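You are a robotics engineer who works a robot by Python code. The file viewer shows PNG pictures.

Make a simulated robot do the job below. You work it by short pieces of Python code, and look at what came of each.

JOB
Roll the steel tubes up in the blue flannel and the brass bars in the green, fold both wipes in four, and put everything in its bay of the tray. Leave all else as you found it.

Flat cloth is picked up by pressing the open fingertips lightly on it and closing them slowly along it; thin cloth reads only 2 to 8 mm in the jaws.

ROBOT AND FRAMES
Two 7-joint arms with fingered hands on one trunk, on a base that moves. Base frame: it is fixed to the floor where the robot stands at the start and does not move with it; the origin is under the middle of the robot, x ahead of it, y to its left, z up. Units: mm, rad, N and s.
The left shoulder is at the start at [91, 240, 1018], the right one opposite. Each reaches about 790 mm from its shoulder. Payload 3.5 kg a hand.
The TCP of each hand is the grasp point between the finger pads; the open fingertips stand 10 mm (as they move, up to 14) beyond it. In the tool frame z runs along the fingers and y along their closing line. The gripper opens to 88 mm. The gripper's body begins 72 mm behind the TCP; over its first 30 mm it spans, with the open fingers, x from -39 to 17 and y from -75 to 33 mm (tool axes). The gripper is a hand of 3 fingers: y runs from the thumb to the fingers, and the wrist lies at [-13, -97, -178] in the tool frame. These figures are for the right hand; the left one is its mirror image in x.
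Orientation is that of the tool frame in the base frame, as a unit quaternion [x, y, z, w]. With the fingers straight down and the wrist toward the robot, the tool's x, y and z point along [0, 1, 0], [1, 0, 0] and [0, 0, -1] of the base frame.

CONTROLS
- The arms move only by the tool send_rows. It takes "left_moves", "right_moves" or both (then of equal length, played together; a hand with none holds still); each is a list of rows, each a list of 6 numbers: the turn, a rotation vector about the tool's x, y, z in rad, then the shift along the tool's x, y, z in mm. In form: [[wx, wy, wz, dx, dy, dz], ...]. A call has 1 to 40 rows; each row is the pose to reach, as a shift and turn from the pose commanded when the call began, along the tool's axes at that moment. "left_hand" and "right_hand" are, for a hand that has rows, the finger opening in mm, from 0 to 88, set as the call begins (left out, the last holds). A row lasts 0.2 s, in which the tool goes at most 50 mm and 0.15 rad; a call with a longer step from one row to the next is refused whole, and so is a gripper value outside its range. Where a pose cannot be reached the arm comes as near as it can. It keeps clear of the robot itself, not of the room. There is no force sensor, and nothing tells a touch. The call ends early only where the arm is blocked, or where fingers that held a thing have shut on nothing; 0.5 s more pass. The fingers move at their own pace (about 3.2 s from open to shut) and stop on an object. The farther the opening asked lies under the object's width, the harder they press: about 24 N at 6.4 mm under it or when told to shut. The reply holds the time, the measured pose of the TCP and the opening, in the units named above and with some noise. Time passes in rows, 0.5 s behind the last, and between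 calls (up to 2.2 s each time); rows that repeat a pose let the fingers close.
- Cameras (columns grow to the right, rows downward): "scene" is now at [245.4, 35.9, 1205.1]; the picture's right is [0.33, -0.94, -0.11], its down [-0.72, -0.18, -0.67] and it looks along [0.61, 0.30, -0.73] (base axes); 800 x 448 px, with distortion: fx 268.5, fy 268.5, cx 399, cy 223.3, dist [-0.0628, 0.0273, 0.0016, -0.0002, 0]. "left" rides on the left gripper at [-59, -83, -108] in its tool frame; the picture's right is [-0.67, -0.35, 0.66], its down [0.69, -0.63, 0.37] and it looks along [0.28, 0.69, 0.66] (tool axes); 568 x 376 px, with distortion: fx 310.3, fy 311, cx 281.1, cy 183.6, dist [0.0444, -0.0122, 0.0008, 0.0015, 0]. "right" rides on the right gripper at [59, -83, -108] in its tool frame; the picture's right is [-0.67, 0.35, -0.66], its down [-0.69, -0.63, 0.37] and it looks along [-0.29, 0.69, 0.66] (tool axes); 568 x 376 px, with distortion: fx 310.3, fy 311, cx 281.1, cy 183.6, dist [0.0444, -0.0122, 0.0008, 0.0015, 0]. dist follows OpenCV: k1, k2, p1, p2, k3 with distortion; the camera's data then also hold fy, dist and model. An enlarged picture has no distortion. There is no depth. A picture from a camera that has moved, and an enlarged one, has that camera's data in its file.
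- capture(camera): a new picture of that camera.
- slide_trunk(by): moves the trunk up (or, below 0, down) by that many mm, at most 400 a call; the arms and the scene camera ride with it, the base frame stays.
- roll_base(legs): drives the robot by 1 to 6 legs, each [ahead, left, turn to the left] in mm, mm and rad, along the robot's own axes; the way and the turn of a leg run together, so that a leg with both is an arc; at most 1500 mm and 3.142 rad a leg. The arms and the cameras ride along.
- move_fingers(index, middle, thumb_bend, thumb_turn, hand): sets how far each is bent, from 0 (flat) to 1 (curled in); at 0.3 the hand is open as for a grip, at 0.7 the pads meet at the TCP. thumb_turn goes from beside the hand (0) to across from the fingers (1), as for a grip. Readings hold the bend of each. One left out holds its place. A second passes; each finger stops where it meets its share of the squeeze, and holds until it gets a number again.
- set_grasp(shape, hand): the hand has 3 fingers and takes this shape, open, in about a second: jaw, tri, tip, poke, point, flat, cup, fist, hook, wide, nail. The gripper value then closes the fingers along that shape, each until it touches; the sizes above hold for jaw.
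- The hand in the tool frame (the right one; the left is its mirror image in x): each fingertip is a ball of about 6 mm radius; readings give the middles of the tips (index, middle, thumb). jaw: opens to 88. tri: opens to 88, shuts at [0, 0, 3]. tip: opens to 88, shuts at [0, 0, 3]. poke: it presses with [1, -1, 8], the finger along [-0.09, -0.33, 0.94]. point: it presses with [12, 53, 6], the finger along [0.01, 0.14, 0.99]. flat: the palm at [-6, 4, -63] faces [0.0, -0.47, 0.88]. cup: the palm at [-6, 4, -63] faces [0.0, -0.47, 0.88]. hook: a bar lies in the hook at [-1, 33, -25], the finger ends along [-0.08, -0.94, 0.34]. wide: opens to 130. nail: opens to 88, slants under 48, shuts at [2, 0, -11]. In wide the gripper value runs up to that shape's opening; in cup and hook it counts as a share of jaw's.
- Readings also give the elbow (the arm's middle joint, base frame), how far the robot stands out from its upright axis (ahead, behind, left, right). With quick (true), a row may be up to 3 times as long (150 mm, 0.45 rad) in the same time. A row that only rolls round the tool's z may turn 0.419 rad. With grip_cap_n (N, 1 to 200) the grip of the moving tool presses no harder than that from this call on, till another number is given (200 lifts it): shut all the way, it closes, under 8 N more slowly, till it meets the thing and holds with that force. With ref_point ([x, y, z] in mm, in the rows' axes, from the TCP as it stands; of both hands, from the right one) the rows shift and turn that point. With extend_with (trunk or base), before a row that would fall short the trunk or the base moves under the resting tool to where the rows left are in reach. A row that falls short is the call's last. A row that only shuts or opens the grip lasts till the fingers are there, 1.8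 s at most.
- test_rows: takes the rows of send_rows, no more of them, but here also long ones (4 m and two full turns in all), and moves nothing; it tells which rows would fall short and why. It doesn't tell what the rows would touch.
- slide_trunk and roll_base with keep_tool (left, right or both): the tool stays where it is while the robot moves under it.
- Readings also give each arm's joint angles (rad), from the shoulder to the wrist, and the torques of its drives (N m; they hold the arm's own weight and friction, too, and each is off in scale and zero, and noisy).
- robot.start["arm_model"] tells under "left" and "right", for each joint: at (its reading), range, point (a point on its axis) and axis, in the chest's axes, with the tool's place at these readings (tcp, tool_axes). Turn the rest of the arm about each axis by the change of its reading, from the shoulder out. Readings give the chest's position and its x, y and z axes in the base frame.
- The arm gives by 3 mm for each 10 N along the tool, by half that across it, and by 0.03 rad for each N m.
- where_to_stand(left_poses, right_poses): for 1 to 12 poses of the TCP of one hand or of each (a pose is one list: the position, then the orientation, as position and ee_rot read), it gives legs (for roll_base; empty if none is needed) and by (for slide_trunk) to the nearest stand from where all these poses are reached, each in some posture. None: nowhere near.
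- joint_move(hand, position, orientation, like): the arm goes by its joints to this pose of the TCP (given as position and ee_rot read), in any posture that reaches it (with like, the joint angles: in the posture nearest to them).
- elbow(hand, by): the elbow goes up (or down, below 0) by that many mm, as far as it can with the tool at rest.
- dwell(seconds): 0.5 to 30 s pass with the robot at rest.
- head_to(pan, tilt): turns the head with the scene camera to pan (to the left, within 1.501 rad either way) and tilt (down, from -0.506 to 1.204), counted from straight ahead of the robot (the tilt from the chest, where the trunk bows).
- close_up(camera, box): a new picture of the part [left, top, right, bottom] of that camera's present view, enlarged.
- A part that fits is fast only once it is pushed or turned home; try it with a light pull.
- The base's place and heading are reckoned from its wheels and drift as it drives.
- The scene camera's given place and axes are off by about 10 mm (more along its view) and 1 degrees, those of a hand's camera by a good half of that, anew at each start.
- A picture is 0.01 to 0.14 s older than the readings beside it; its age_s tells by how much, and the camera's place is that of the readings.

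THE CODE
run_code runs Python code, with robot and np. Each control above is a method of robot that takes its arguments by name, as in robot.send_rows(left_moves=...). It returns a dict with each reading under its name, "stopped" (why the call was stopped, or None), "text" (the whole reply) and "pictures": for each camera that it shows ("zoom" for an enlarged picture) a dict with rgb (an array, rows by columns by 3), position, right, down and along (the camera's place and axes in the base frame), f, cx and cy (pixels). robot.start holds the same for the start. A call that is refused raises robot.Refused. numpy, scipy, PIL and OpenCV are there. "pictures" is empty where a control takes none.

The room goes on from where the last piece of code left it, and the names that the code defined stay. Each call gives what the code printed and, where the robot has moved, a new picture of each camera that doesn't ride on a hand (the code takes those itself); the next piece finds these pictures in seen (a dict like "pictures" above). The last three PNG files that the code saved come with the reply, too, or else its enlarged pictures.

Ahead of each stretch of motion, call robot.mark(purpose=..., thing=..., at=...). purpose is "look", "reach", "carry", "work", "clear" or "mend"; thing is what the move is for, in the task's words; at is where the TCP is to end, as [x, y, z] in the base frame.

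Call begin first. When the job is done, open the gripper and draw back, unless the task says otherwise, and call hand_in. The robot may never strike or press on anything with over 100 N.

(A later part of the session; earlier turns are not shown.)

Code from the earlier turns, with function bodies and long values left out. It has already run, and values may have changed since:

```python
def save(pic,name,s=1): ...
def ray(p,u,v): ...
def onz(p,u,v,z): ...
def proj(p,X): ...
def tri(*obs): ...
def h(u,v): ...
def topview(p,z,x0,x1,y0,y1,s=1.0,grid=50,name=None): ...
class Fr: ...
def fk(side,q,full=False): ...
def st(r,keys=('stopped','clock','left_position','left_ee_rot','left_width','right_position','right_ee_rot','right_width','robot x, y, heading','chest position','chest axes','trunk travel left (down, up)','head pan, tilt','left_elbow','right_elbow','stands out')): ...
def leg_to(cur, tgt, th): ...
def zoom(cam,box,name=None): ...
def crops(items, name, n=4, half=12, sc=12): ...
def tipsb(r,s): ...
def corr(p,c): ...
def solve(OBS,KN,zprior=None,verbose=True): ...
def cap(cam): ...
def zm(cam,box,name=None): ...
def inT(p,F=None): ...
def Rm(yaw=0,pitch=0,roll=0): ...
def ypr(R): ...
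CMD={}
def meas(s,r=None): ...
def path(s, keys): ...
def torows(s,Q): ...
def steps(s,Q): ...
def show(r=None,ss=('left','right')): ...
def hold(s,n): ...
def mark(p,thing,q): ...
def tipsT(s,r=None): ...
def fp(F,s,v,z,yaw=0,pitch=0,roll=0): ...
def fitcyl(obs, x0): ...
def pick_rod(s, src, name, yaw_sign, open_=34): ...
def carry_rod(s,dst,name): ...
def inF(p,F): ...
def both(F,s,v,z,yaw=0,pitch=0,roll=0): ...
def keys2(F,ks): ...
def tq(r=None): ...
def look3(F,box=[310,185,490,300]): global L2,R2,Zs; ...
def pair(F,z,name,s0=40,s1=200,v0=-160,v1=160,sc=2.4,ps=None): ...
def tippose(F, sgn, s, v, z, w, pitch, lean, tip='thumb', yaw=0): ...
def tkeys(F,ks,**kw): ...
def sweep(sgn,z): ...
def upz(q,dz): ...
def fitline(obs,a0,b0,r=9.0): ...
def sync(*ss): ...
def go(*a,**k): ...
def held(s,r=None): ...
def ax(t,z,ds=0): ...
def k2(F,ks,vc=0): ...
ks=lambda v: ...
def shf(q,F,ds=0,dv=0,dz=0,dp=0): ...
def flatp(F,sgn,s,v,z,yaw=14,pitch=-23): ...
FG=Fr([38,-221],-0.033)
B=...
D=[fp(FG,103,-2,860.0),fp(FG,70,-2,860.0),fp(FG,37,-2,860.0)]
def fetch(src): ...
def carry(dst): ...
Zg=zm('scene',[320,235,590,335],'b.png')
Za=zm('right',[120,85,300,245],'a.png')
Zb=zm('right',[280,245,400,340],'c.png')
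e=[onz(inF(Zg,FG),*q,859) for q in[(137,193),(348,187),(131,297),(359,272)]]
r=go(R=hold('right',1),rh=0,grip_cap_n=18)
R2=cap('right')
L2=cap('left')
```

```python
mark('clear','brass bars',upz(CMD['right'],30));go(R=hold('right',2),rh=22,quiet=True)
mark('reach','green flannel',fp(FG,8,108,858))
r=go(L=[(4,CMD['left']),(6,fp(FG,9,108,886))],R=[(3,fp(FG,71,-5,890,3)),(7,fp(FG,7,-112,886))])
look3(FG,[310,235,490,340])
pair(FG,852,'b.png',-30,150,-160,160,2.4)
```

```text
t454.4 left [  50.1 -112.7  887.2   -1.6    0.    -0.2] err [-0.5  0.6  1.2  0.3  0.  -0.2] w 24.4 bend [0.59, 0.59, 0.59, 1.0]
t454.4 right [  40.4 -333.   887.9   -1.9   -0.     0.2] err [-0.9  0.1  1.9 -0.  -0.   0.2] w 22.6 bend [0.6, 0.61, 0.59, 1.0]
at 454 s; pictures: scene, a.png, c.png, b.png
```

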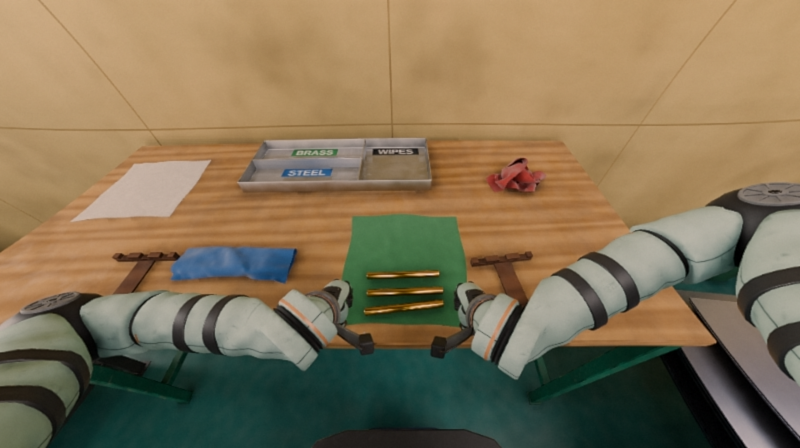

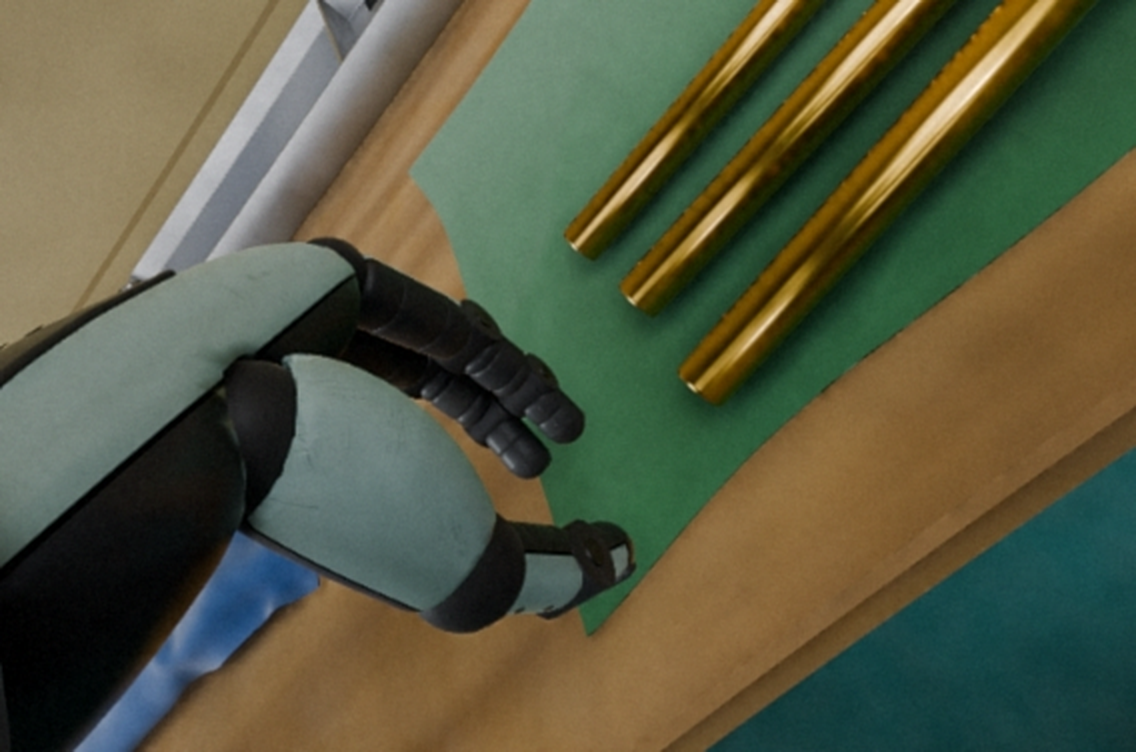

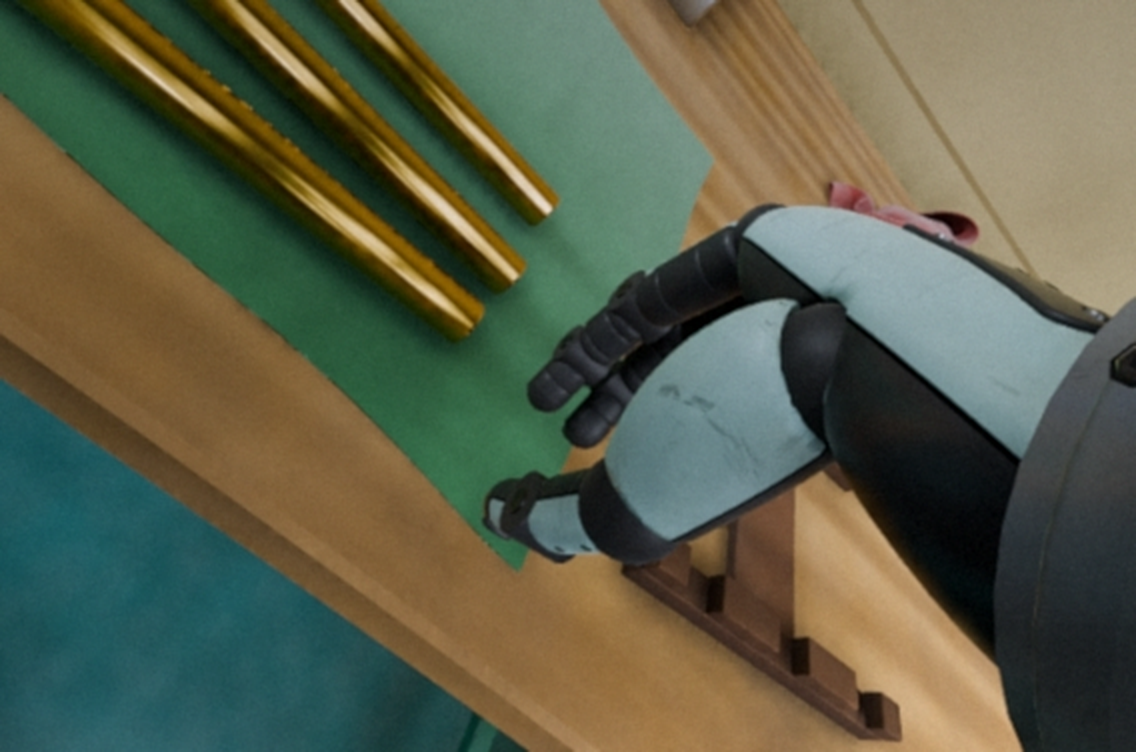

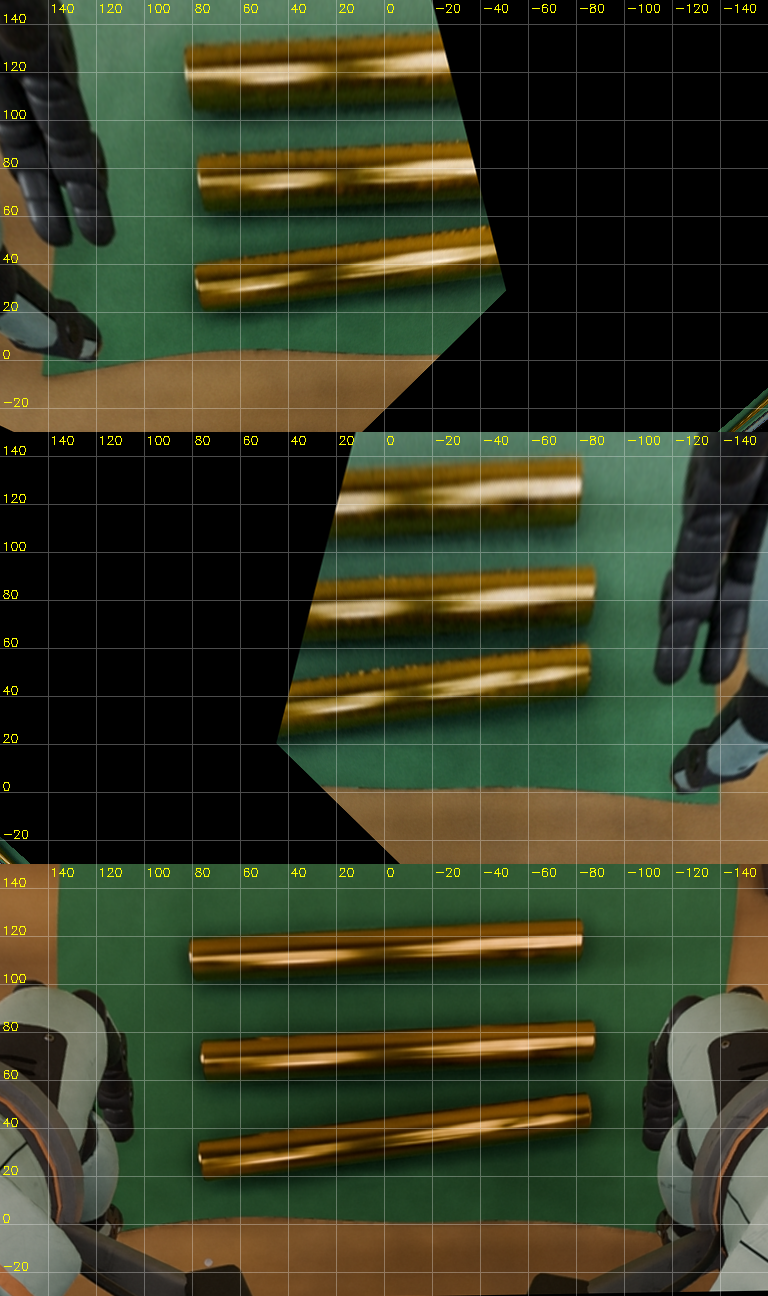

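```python
a=fp(FG,8,108,857.5);b=fp(FG,6.5,-112,857.2)
mark('reach','green flannel',a)
go(L=[(2,upz(a,10)),(3,a)],R=[(2,upz(b,10)),(3,b)]);tq()
r=go(L=[(5,fp(FG,18,108,857.6)),(3,fp(FG,18,108,857.8))],R=[(5,fp(FG,16,-112,857.4)),(3,fp(FG,16,-112,857.6))],lh=0,rh=0,grip_cap_n=16)
print(held('left'),held('right'));tq()
mark('work','green flannel',fp(FG,118,108,880))
r=go(L=[(3,fp(FG,23,108,869,0,3)),(3,fp(FG,40,109,878,0,10))],R=[(3,fp(FG,23,-112,872,0,3)),(3,fp(FG,46,-113,885,0,10))])
print(held('left'),held('right'));tq()
look3(FG,[310,235,490,340])
```

```text
t455.7 left [  48.9 -113.3  860.2   -1.8   -0.1   -0.1] err [-0.6  0.   2.7  0.1 -0.1 -0.1] w 24.8 bend [0.59, 0.59, 0.59, 1.0]
t455.7 right [  39.9 -333.4  860.2   -1.9   -0.1    0.1] err [-0.9 -0.2  3.  -0.  -0.1  0.1] w 22.9 bend [0.6, 0.61, 0.59, 1.0]
[4.67, 2.29, 3.63, 3.18, 0.18, 0.21, 0.08] [8.6, 1.57, 3.56, 1.79, 0.07, 0.12, 0.09]
t457.8 left [  59.  -113.7  860.3   -1.8    0.    -0.2] err [-0.6 -0.1  2.5  0.1  0.  -0.2] w 0.0 bend [0.71, 0.72, 0.7, 1.0]
t457.8 right [  49.1 -334.5  860.3   -1.9   -0.     0.2] err [-1.2 -1.   2.7 -0.  -0.   0.2] w 0.0 bend [0.72, 0.72, 0.7, 1.0]
0.4 -3.5
[5.22, 3.1, 4.54, 2.94, -0.15, -0.11, 0.12] [9.94, 2.52, 4.07, 2.06, -0.1, -0.11, 0.14]
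t460.1 left [  81.  -113.1  879.3   -1.7   10.1   -0.3] err [-0.6  0.3  1.3  0.2  0.1 -0.3] w 0.0 bend [0.69, 0.71, 0.7, 1.0]
t460.1 right [  79.5 -335.2  886.4   -1.8   10.     0.2] err [-0.8  0.2  1.4  0.1  0.   0.2] w 0.0 bend [0.7, 0.72, 0.74, 1.0]
5.0 1.6
[7.01, 3.19, 6.71, 3.21, -0.1, -0.01, 0.13] [10.68, 2.35, 5.19, 1.01, -0.2, -0.1, 0.1]
at 462 s; pictures: scene, b.png, a.png, c.png
```

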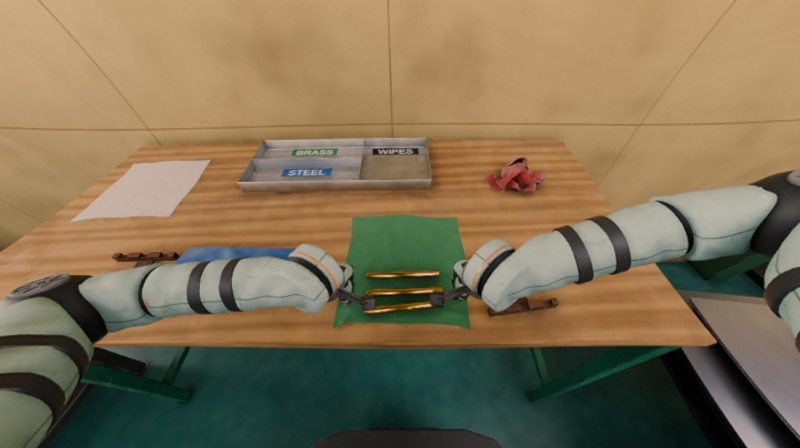

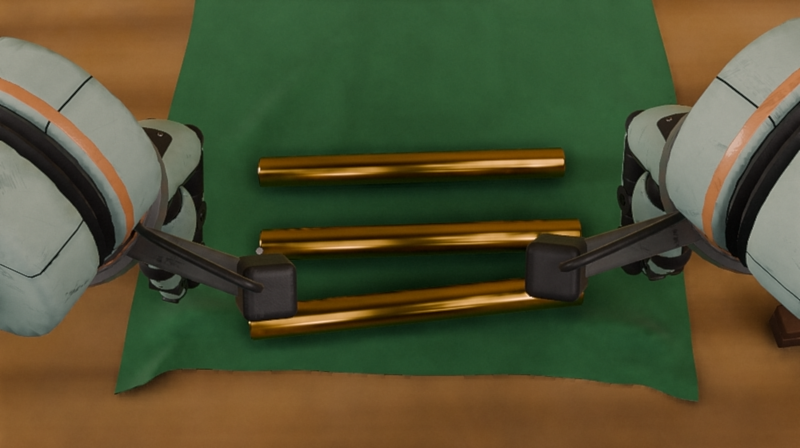

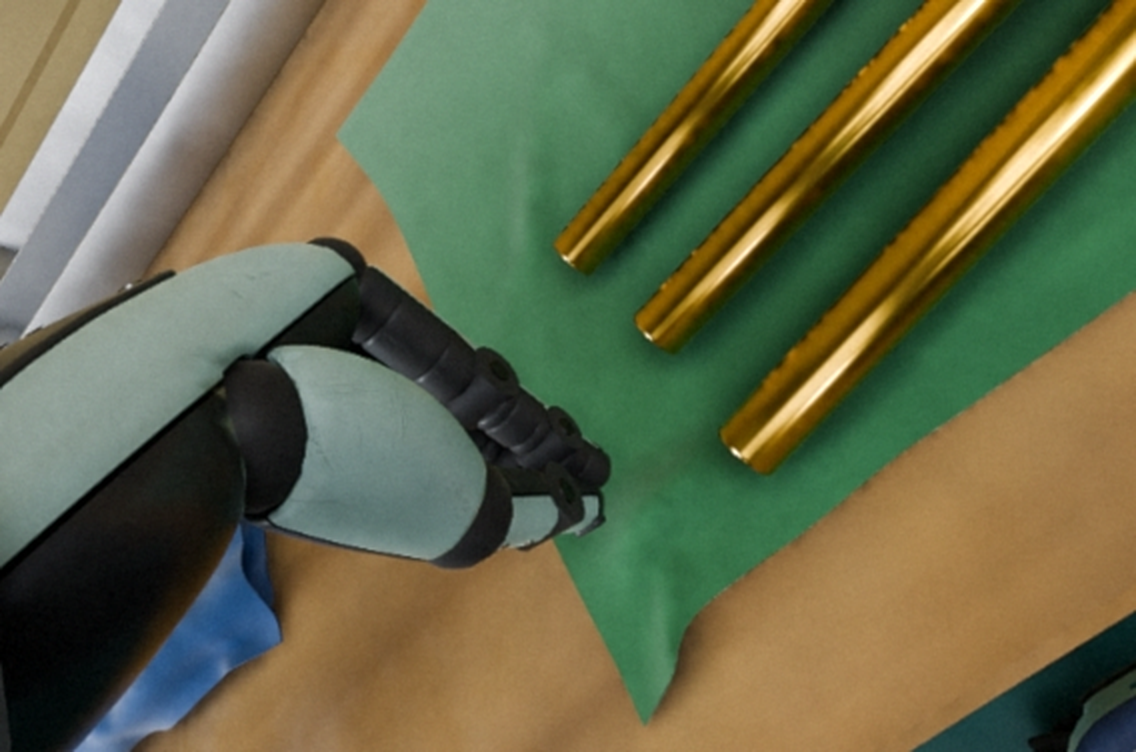

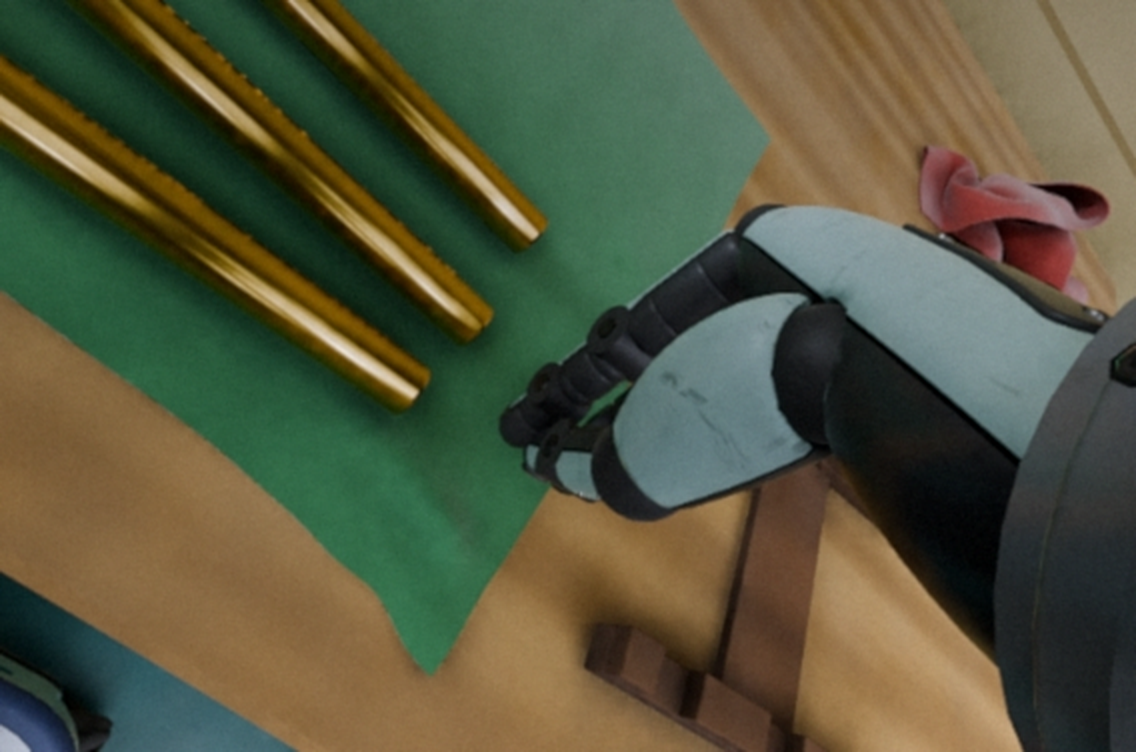

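```python
pair(FG,852,'b.png',-30,70,-160,160,3)
Za=zm('left',[280,250,400,370],'a.png');Zb=zm('right',[150,240,280,350],'c.png')
```

```text
at 463 s; pictures: b.png, a.png, c.png
```

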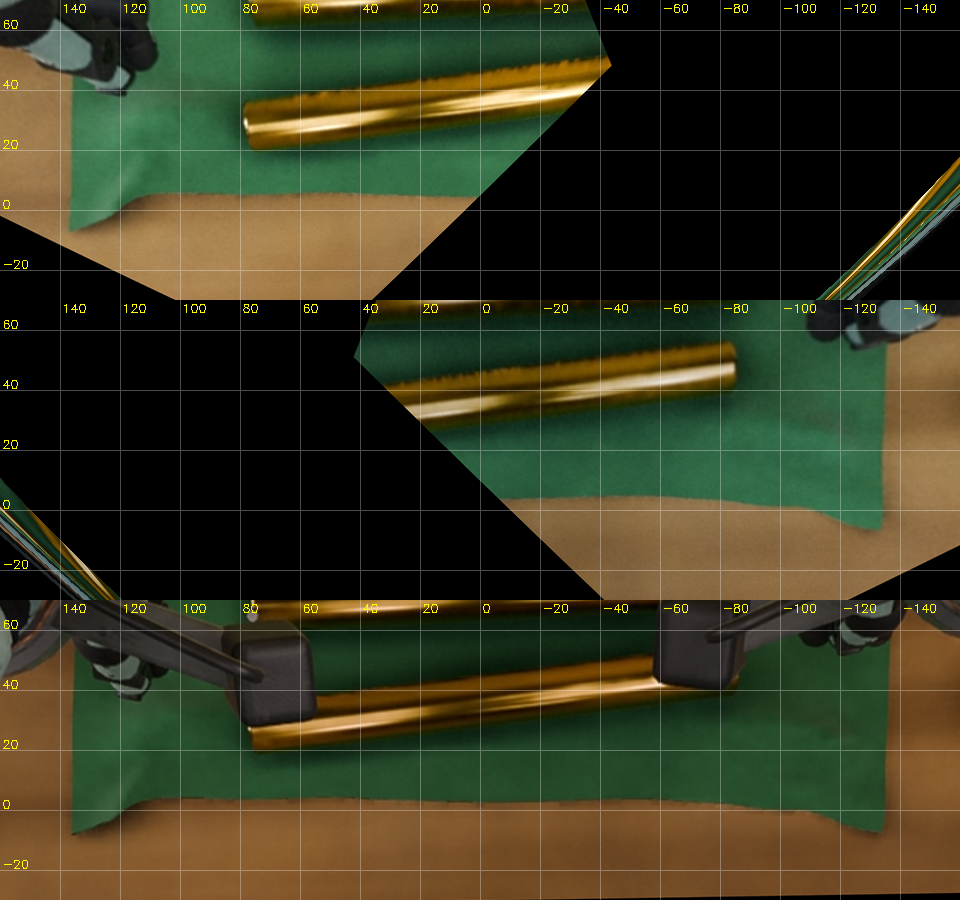

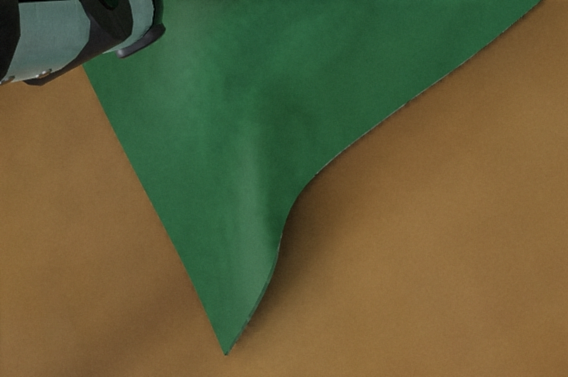

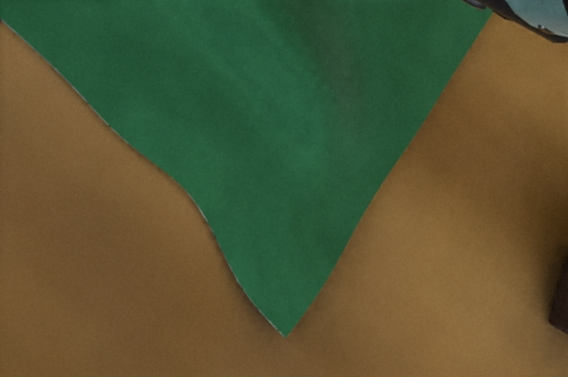

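```python
mark('mend','brass bars',fp(FG,62,58,863))
L=[(3,fp(FG,12,88,884,0,-3,-4)),(3,fp(FG,-5,58,872,0,-15,-10)),(2,fp(FG,-3,58,863,0,-15,-10)),(4,fp(FG,22,58,862.8,0,-15,-10)),(9,fp(FG,61,58,862.8,0,-15,-10))]
R=[(3,fp(FG,22,-95,888,0,-3,4)),(3,fp(FG,7,-72,873,0,-15,10)),(2,fp(FG,9,-72,863,0,-15,10)),(4,fp(FG,25,-72,862.6,0,-15,10)),(9,fp(FG,61,-72,862.6,0,-15,10))]
r=go(L=L,R=R);tq()
look3(FG,[310,235,490,340])
pair(FG,859,'b.png',-10,150,-160,160,2.4)
```

```text
t467.4 left [  99.5 -164.5  864.1   -1.9  -15.   -10. ] err [-1.4  0.6  1.3 -0.   0.   0. ] w 0.0 bend [0.71, 0.72, 0.7, 1.0]
t467.4 right [  95.  -295.1  863.4   -1.8  -14.9   10. ] err [-1.6 -0.1  0.8  0.1  0.1  0. ] w 0.0 bend [0.71, 0.71, 0.7, 1.0]
[6.57, 3.0, 5.8, 3.37, -0.08, 0.02, 0.11] [9.87, 2.41, 4.83, 2.15, -0.39, -0.2, 0.08]
at 470 s; pictures: scene, a.png, c.png, b.png
```

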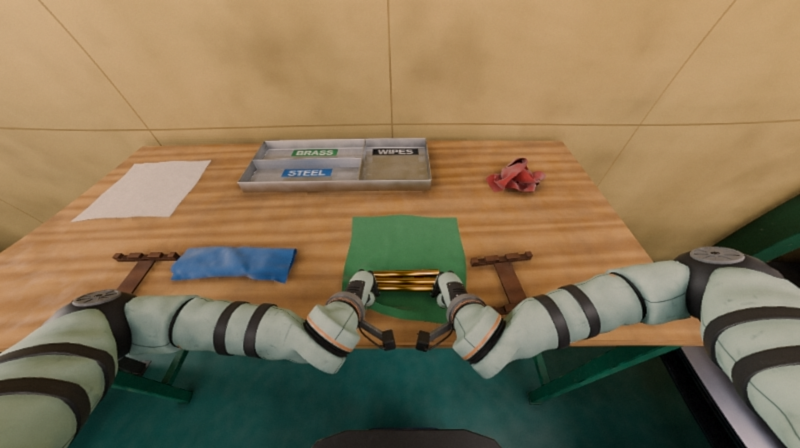

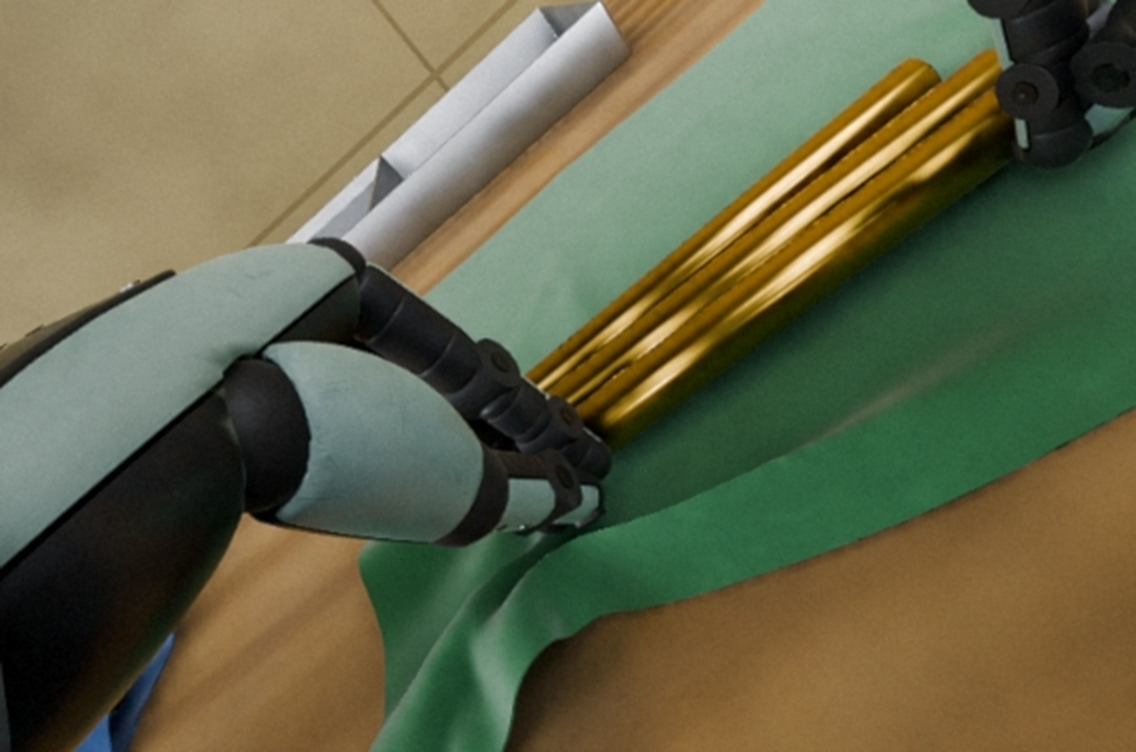

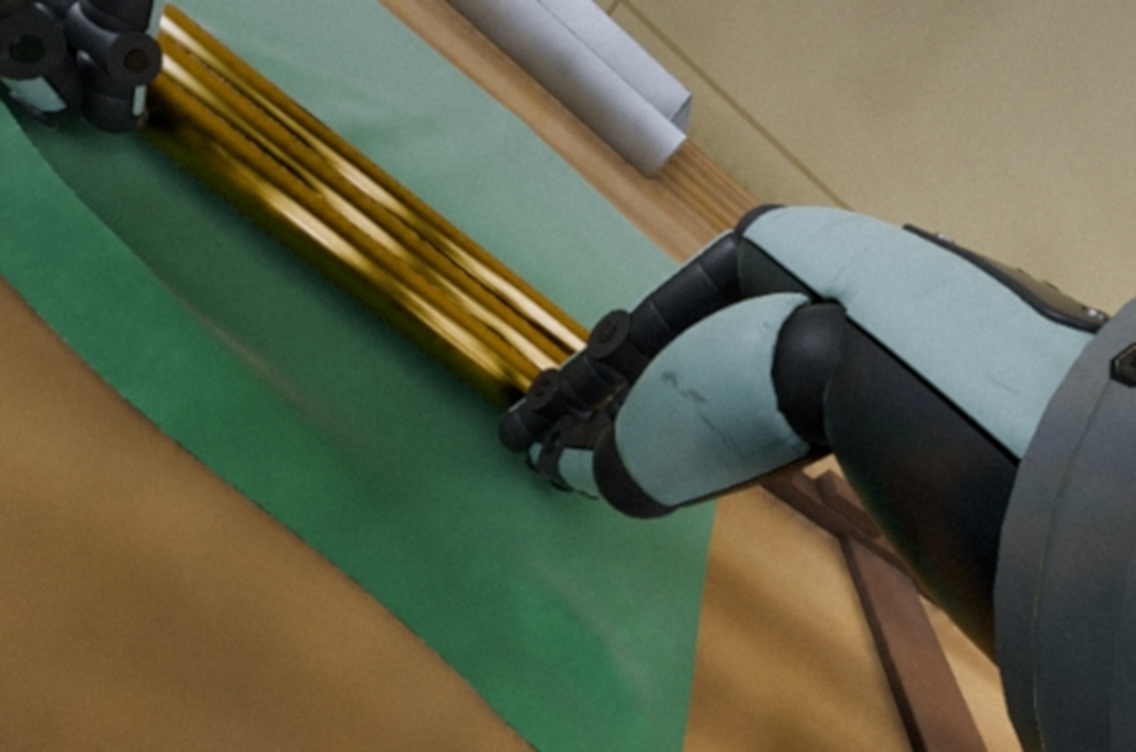

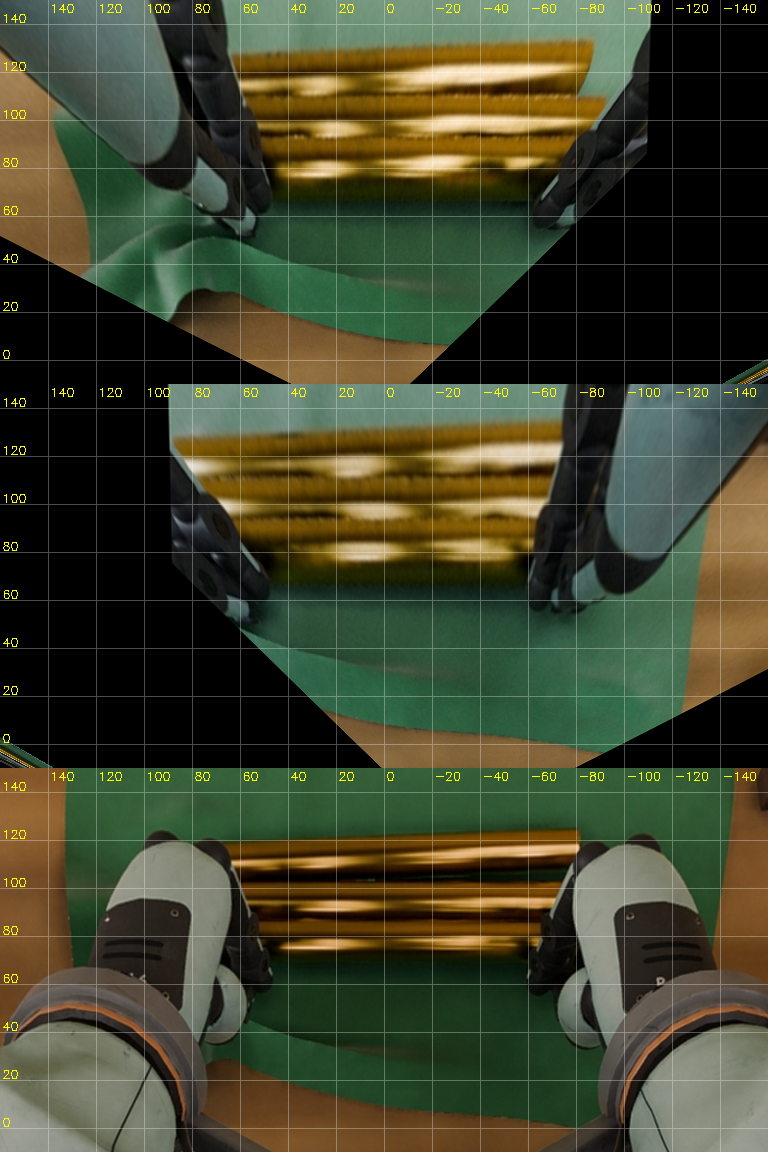

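```python
show();print(CMD);print(FG.t(tipsT('left')).round(1),FG.t(tipsT('right')).round(1))
look3(FG,[310,235,490,340])
```

```text
t467.4 left [  99.5 -164.5  864.1   -1.9  -15.   -10. ] err [-1.4  0.6  1.3 -0.   0.   0. ] w 0.0 bend [0.71, 0.72, 0.7, 1.0]
t467.4 right [  95.  -295.1  863.4   -1.8  -14.9   10. ] err [-1.6 -0.1  0.8  0.1  0.1  0. ] w 0.0 bend [0.71, 0.71, 0.7, 1.0]
{'left': array([ 100.9, -165. ,  862.8,   -1.9,  -15. ,  -10. ]), 'right': array([  96.6, -295. ,  862.6,   -1.9,  -15. ,   10. ])}
[[ 59.7  51.4 862.1]
 [ 58.1  65.6 859.3]
 [ 60.   57.7 861.2]] [[ 59.7 -67.5 861.6]
 [ 62.3 -81.1 858.4]
 [ 61.  -73.1 862.5]]
at 470 s; pictures: b.png, a.png, c.png
```

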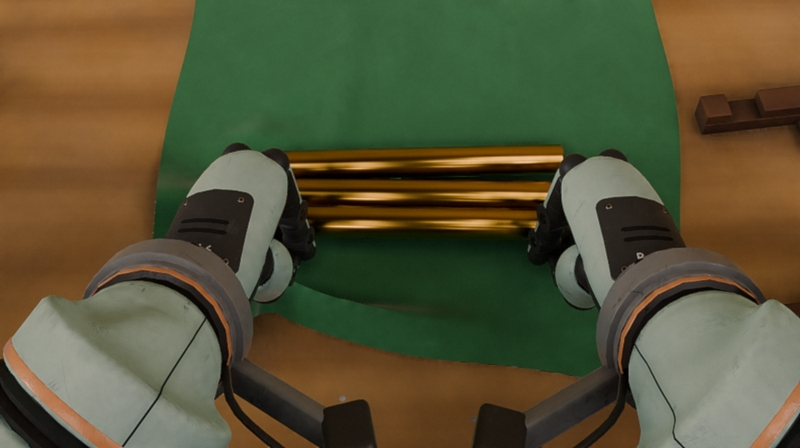

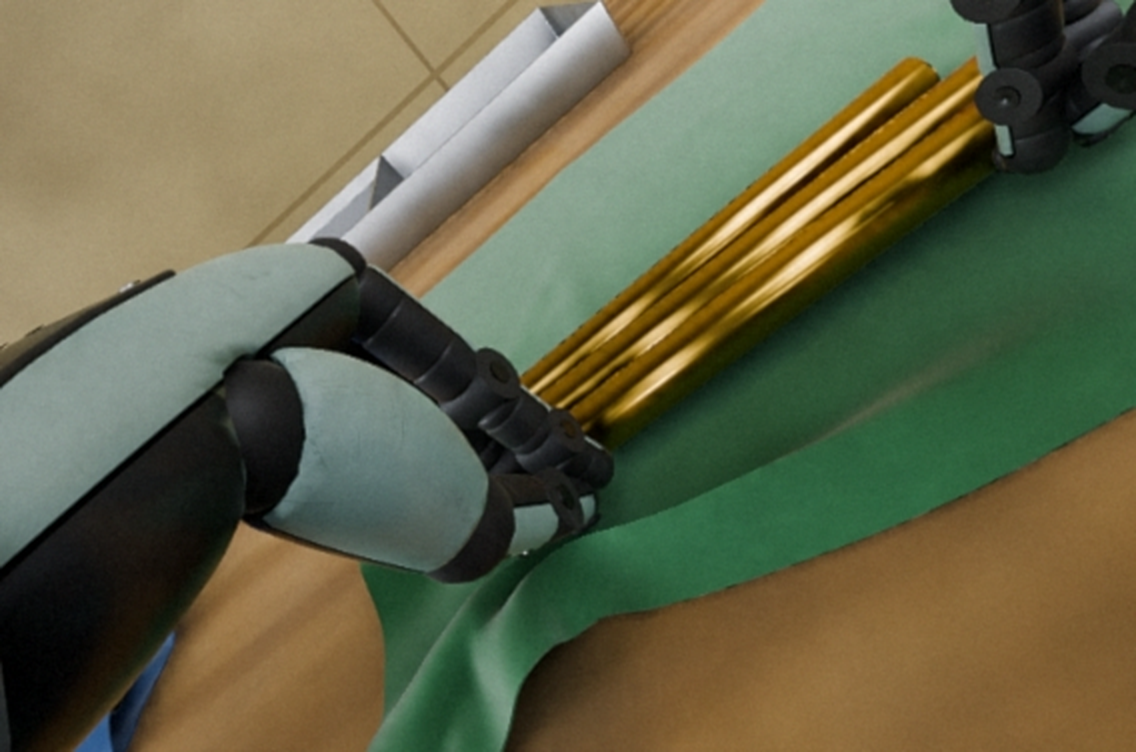

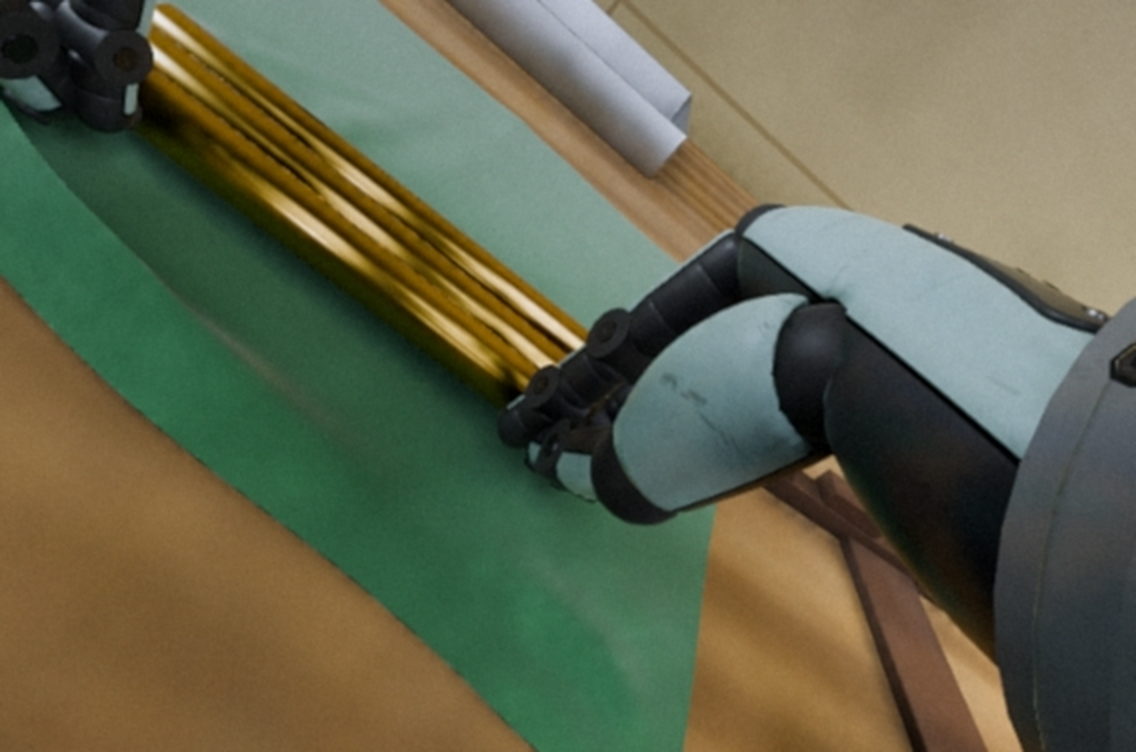

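```python
mark('reach','green flannel',fp(FG,14,108,858))
r=go(L=[(2,fp(FG,54,59,878,0,-14,-10)),(6,fp(FG,14,108,890))],R=[(2,fp(FG,54,-73,878,0,-14,10)),(6,fp(FG,12,-110,888))],lh=None,rh=None,quiet=True) if False else None
go(L=[(2,fp(FG,54,59,880,0,-14,-10))],R=[(2,fp(FG,54,-73,880,0,-14,10))],quiet=True) if False else None
r=go(L=[(2,fp(FG,53,59,880,0,-14,-10)),(6,fp(FG,14,108,890))],R=[(2,fp(FG,53,-73,880,0,-14,10)),(6,fp(FG,12,-110,888))],lh=28,rh=28)
look3(FG,[310,235,490,340])
pair(FG,852,'b.png',-30,140,-160,160,2.4)
```

```text
t472.3 left [  54.8 -112.9  890.8   -1.8   -0.1   -0.2] err [-0.7  0.6  0.8  0.1 -0.1 -0.2] w 30.0 bend [0.58, 0.57, 0.56, 1.0]
t472.3 right [  45.3 -330.7  889.1   -1.8    0.1    0.3] err [-1.1  0.6  1.1  0.1  0.1  0.3] w 29.2 bend [0.57, 0.57, 0.56, 1.0]
at 472 s; pictures: scene, a.png, c.png, b.png
```

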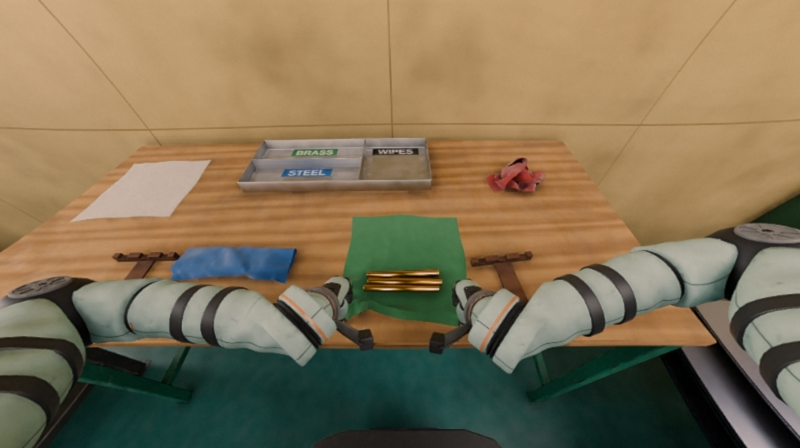

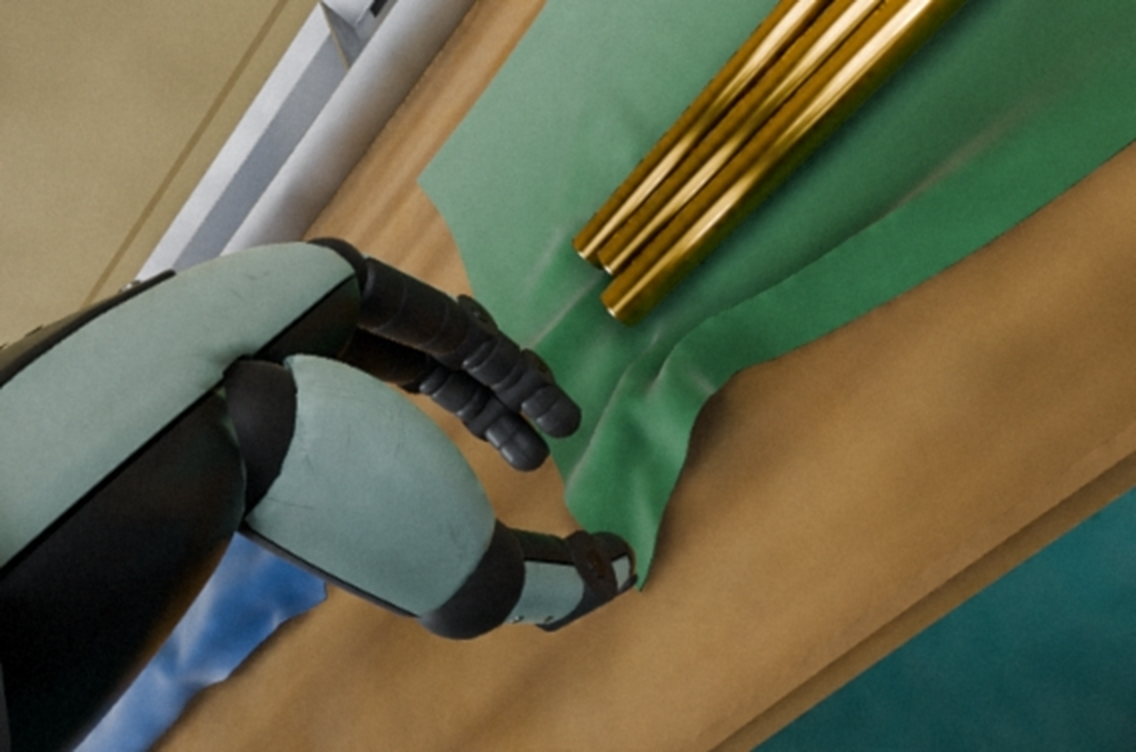

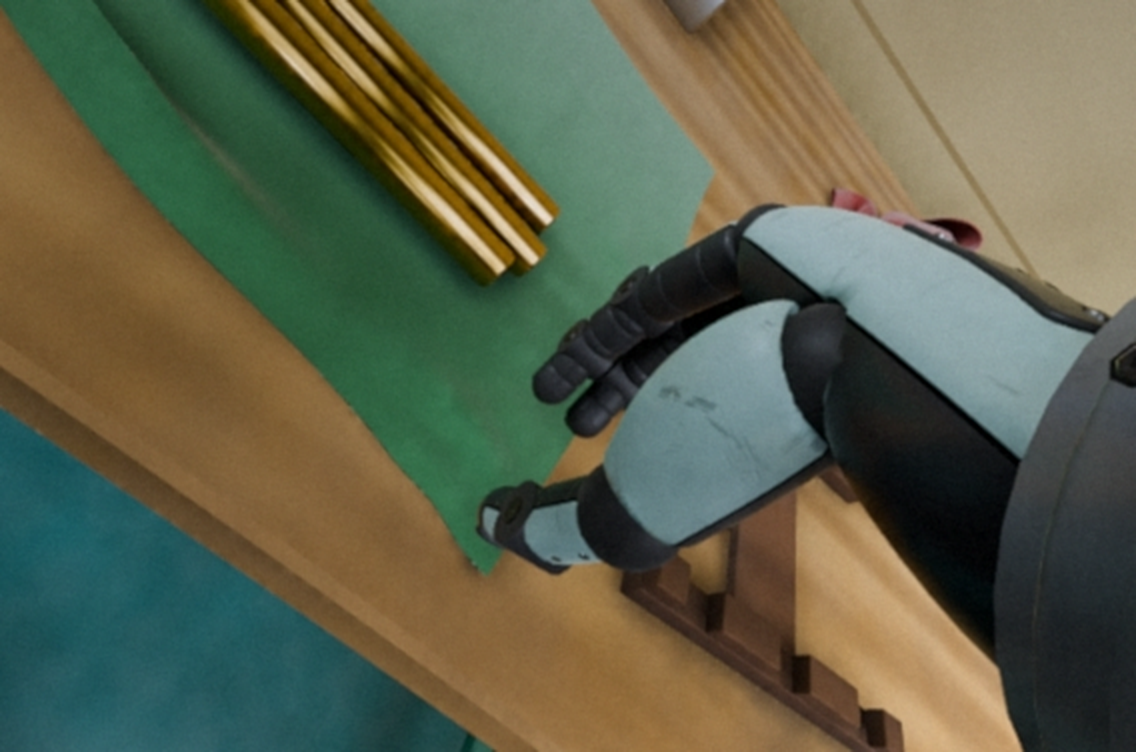

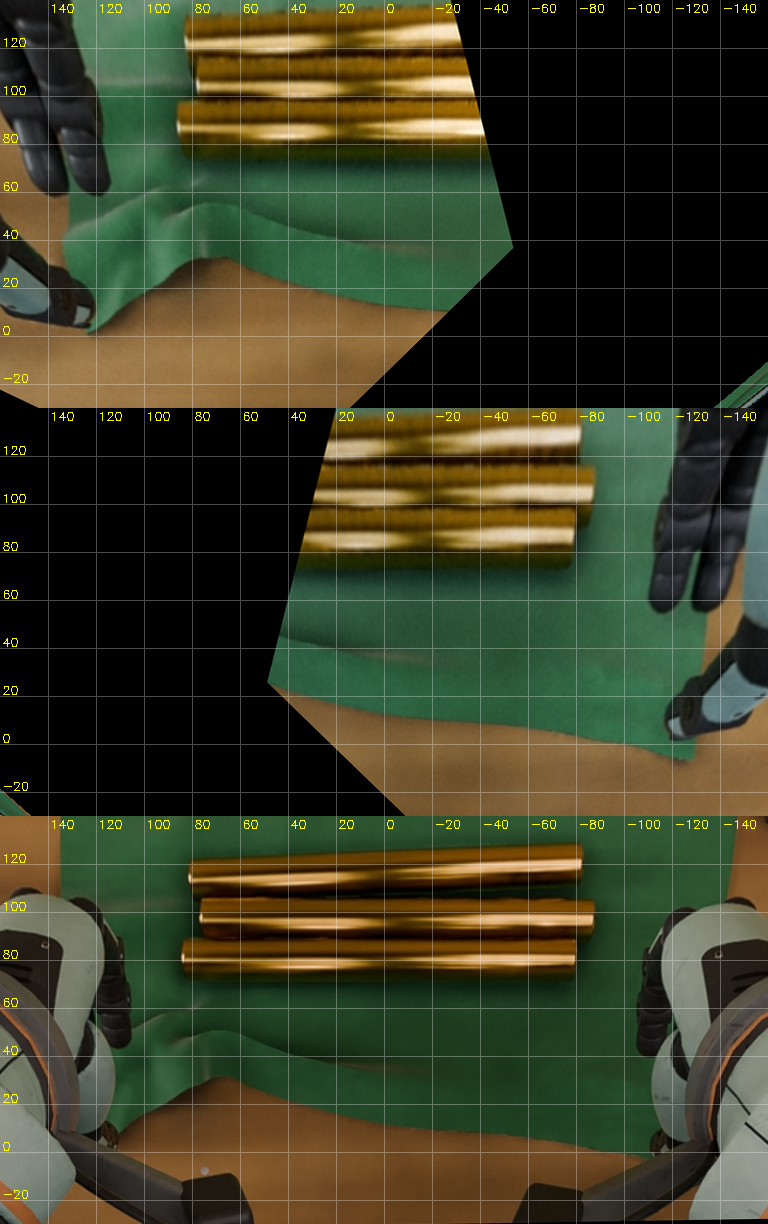

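```python
a=fp(FG,24,106,857.5,15);b=fp(FG,19,-108,857.2)
mark('reach','green flannel',a)
go(L=[(3,upz(a,14)),(3,a)],R=[(3,upz(b,12)),(3,b)],lh=24);tq()
r=go(L=[(6,fp(FG,27,107,857.6,15)),(2,fp(FG,27,107,857.8,15))],R=[(6,fp(FG,26,-108,857.4)),(2,fp(FG,26,-108,857.6))],lh=0,rh=0,grip_cap_n=16)
print(held('left'),held('right'));tq()
mark('work','green flannel',fp(FG,118,108,880))
r=go(L=[(2,fp(FG,28,108,872,10,2)),(3,fp(FG,40,110,890,0,8))],R=[(2,fp(FG,27,-108,872,0,2)),(3,fp(FG,42,-110,890,0,8))])
print(held('left'),held('right'));tq()
look3(FG,[310,235,490,340])
```

```text
t474.0 left [  64.4 -115.7  860.5   13.4   -0.1    0.1] err [-1.   0.1  3.   0.3 -0.1  0.1] w 23.3 bend [0.6, 0.59, 0.6, 1.0]
t474.0 right [  52.8 -329.9  860.1   -1.8   -0.2    0.3] err [-0.6 -0.4  2.9  0.1 -0.2  0.3] w 29.6 bend [0.57, 0.57, 0.56, 1.0]
[5.35, 2.34, 3.68, 2.84, 0.35, 0.24, 0.09] [7.97, 2.41, 2.83, 2.09, 0.5, 0.24, 0.07]
t477.7 left [  67.2 -114.2  859.3   13.4    0.1    0.2] err [-1.4  0.8  1.5  0.3  0.1  0.2] w 0.0 bend [0.72, 0.75, 0.7, 1.0]
t477.7 right [  59.2 -329.3  860.7   -1.6    0.1    0.3] err [-1.2  0.5  3.1  0.3  0.1  0.3] w 0.0 bend [0.71, 0.72, 0.7, 1.0]
-9.2 3.6
[6.65, 2.41, 5.67, 3.71, -0.07, -0.22, 0.13] [7.67, 2.58, 2.84, 0.98, 0.3, -0.11, -0.03]
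t479.3 left [  80.9 -111.8  891.4   -1.7    7.8    0. ] err [-0.7  0.6  1.4  0.2 -0.2  0. ] w 0.0 bend [0.72, 0.75, 0.75, 1.0]
t479.3 right [  74.9 -332.3  891.5   -1.7    8.1   -0.1] err [-1.4  0.   1.5  0.2  0.1 -0.1] w 0.0 bend [0.69, 0.72, 0.7, 1.0]
-8.7 2.2
[6.66, 2.8, 6.57, 2.79, -0.17, -0.03, 0.14] [10.34, 2.52, 5.21, 1.73, -0.25, -0.12, 0.08]
at 479 s; pictures: scene, b.png, a.png, c.png
```

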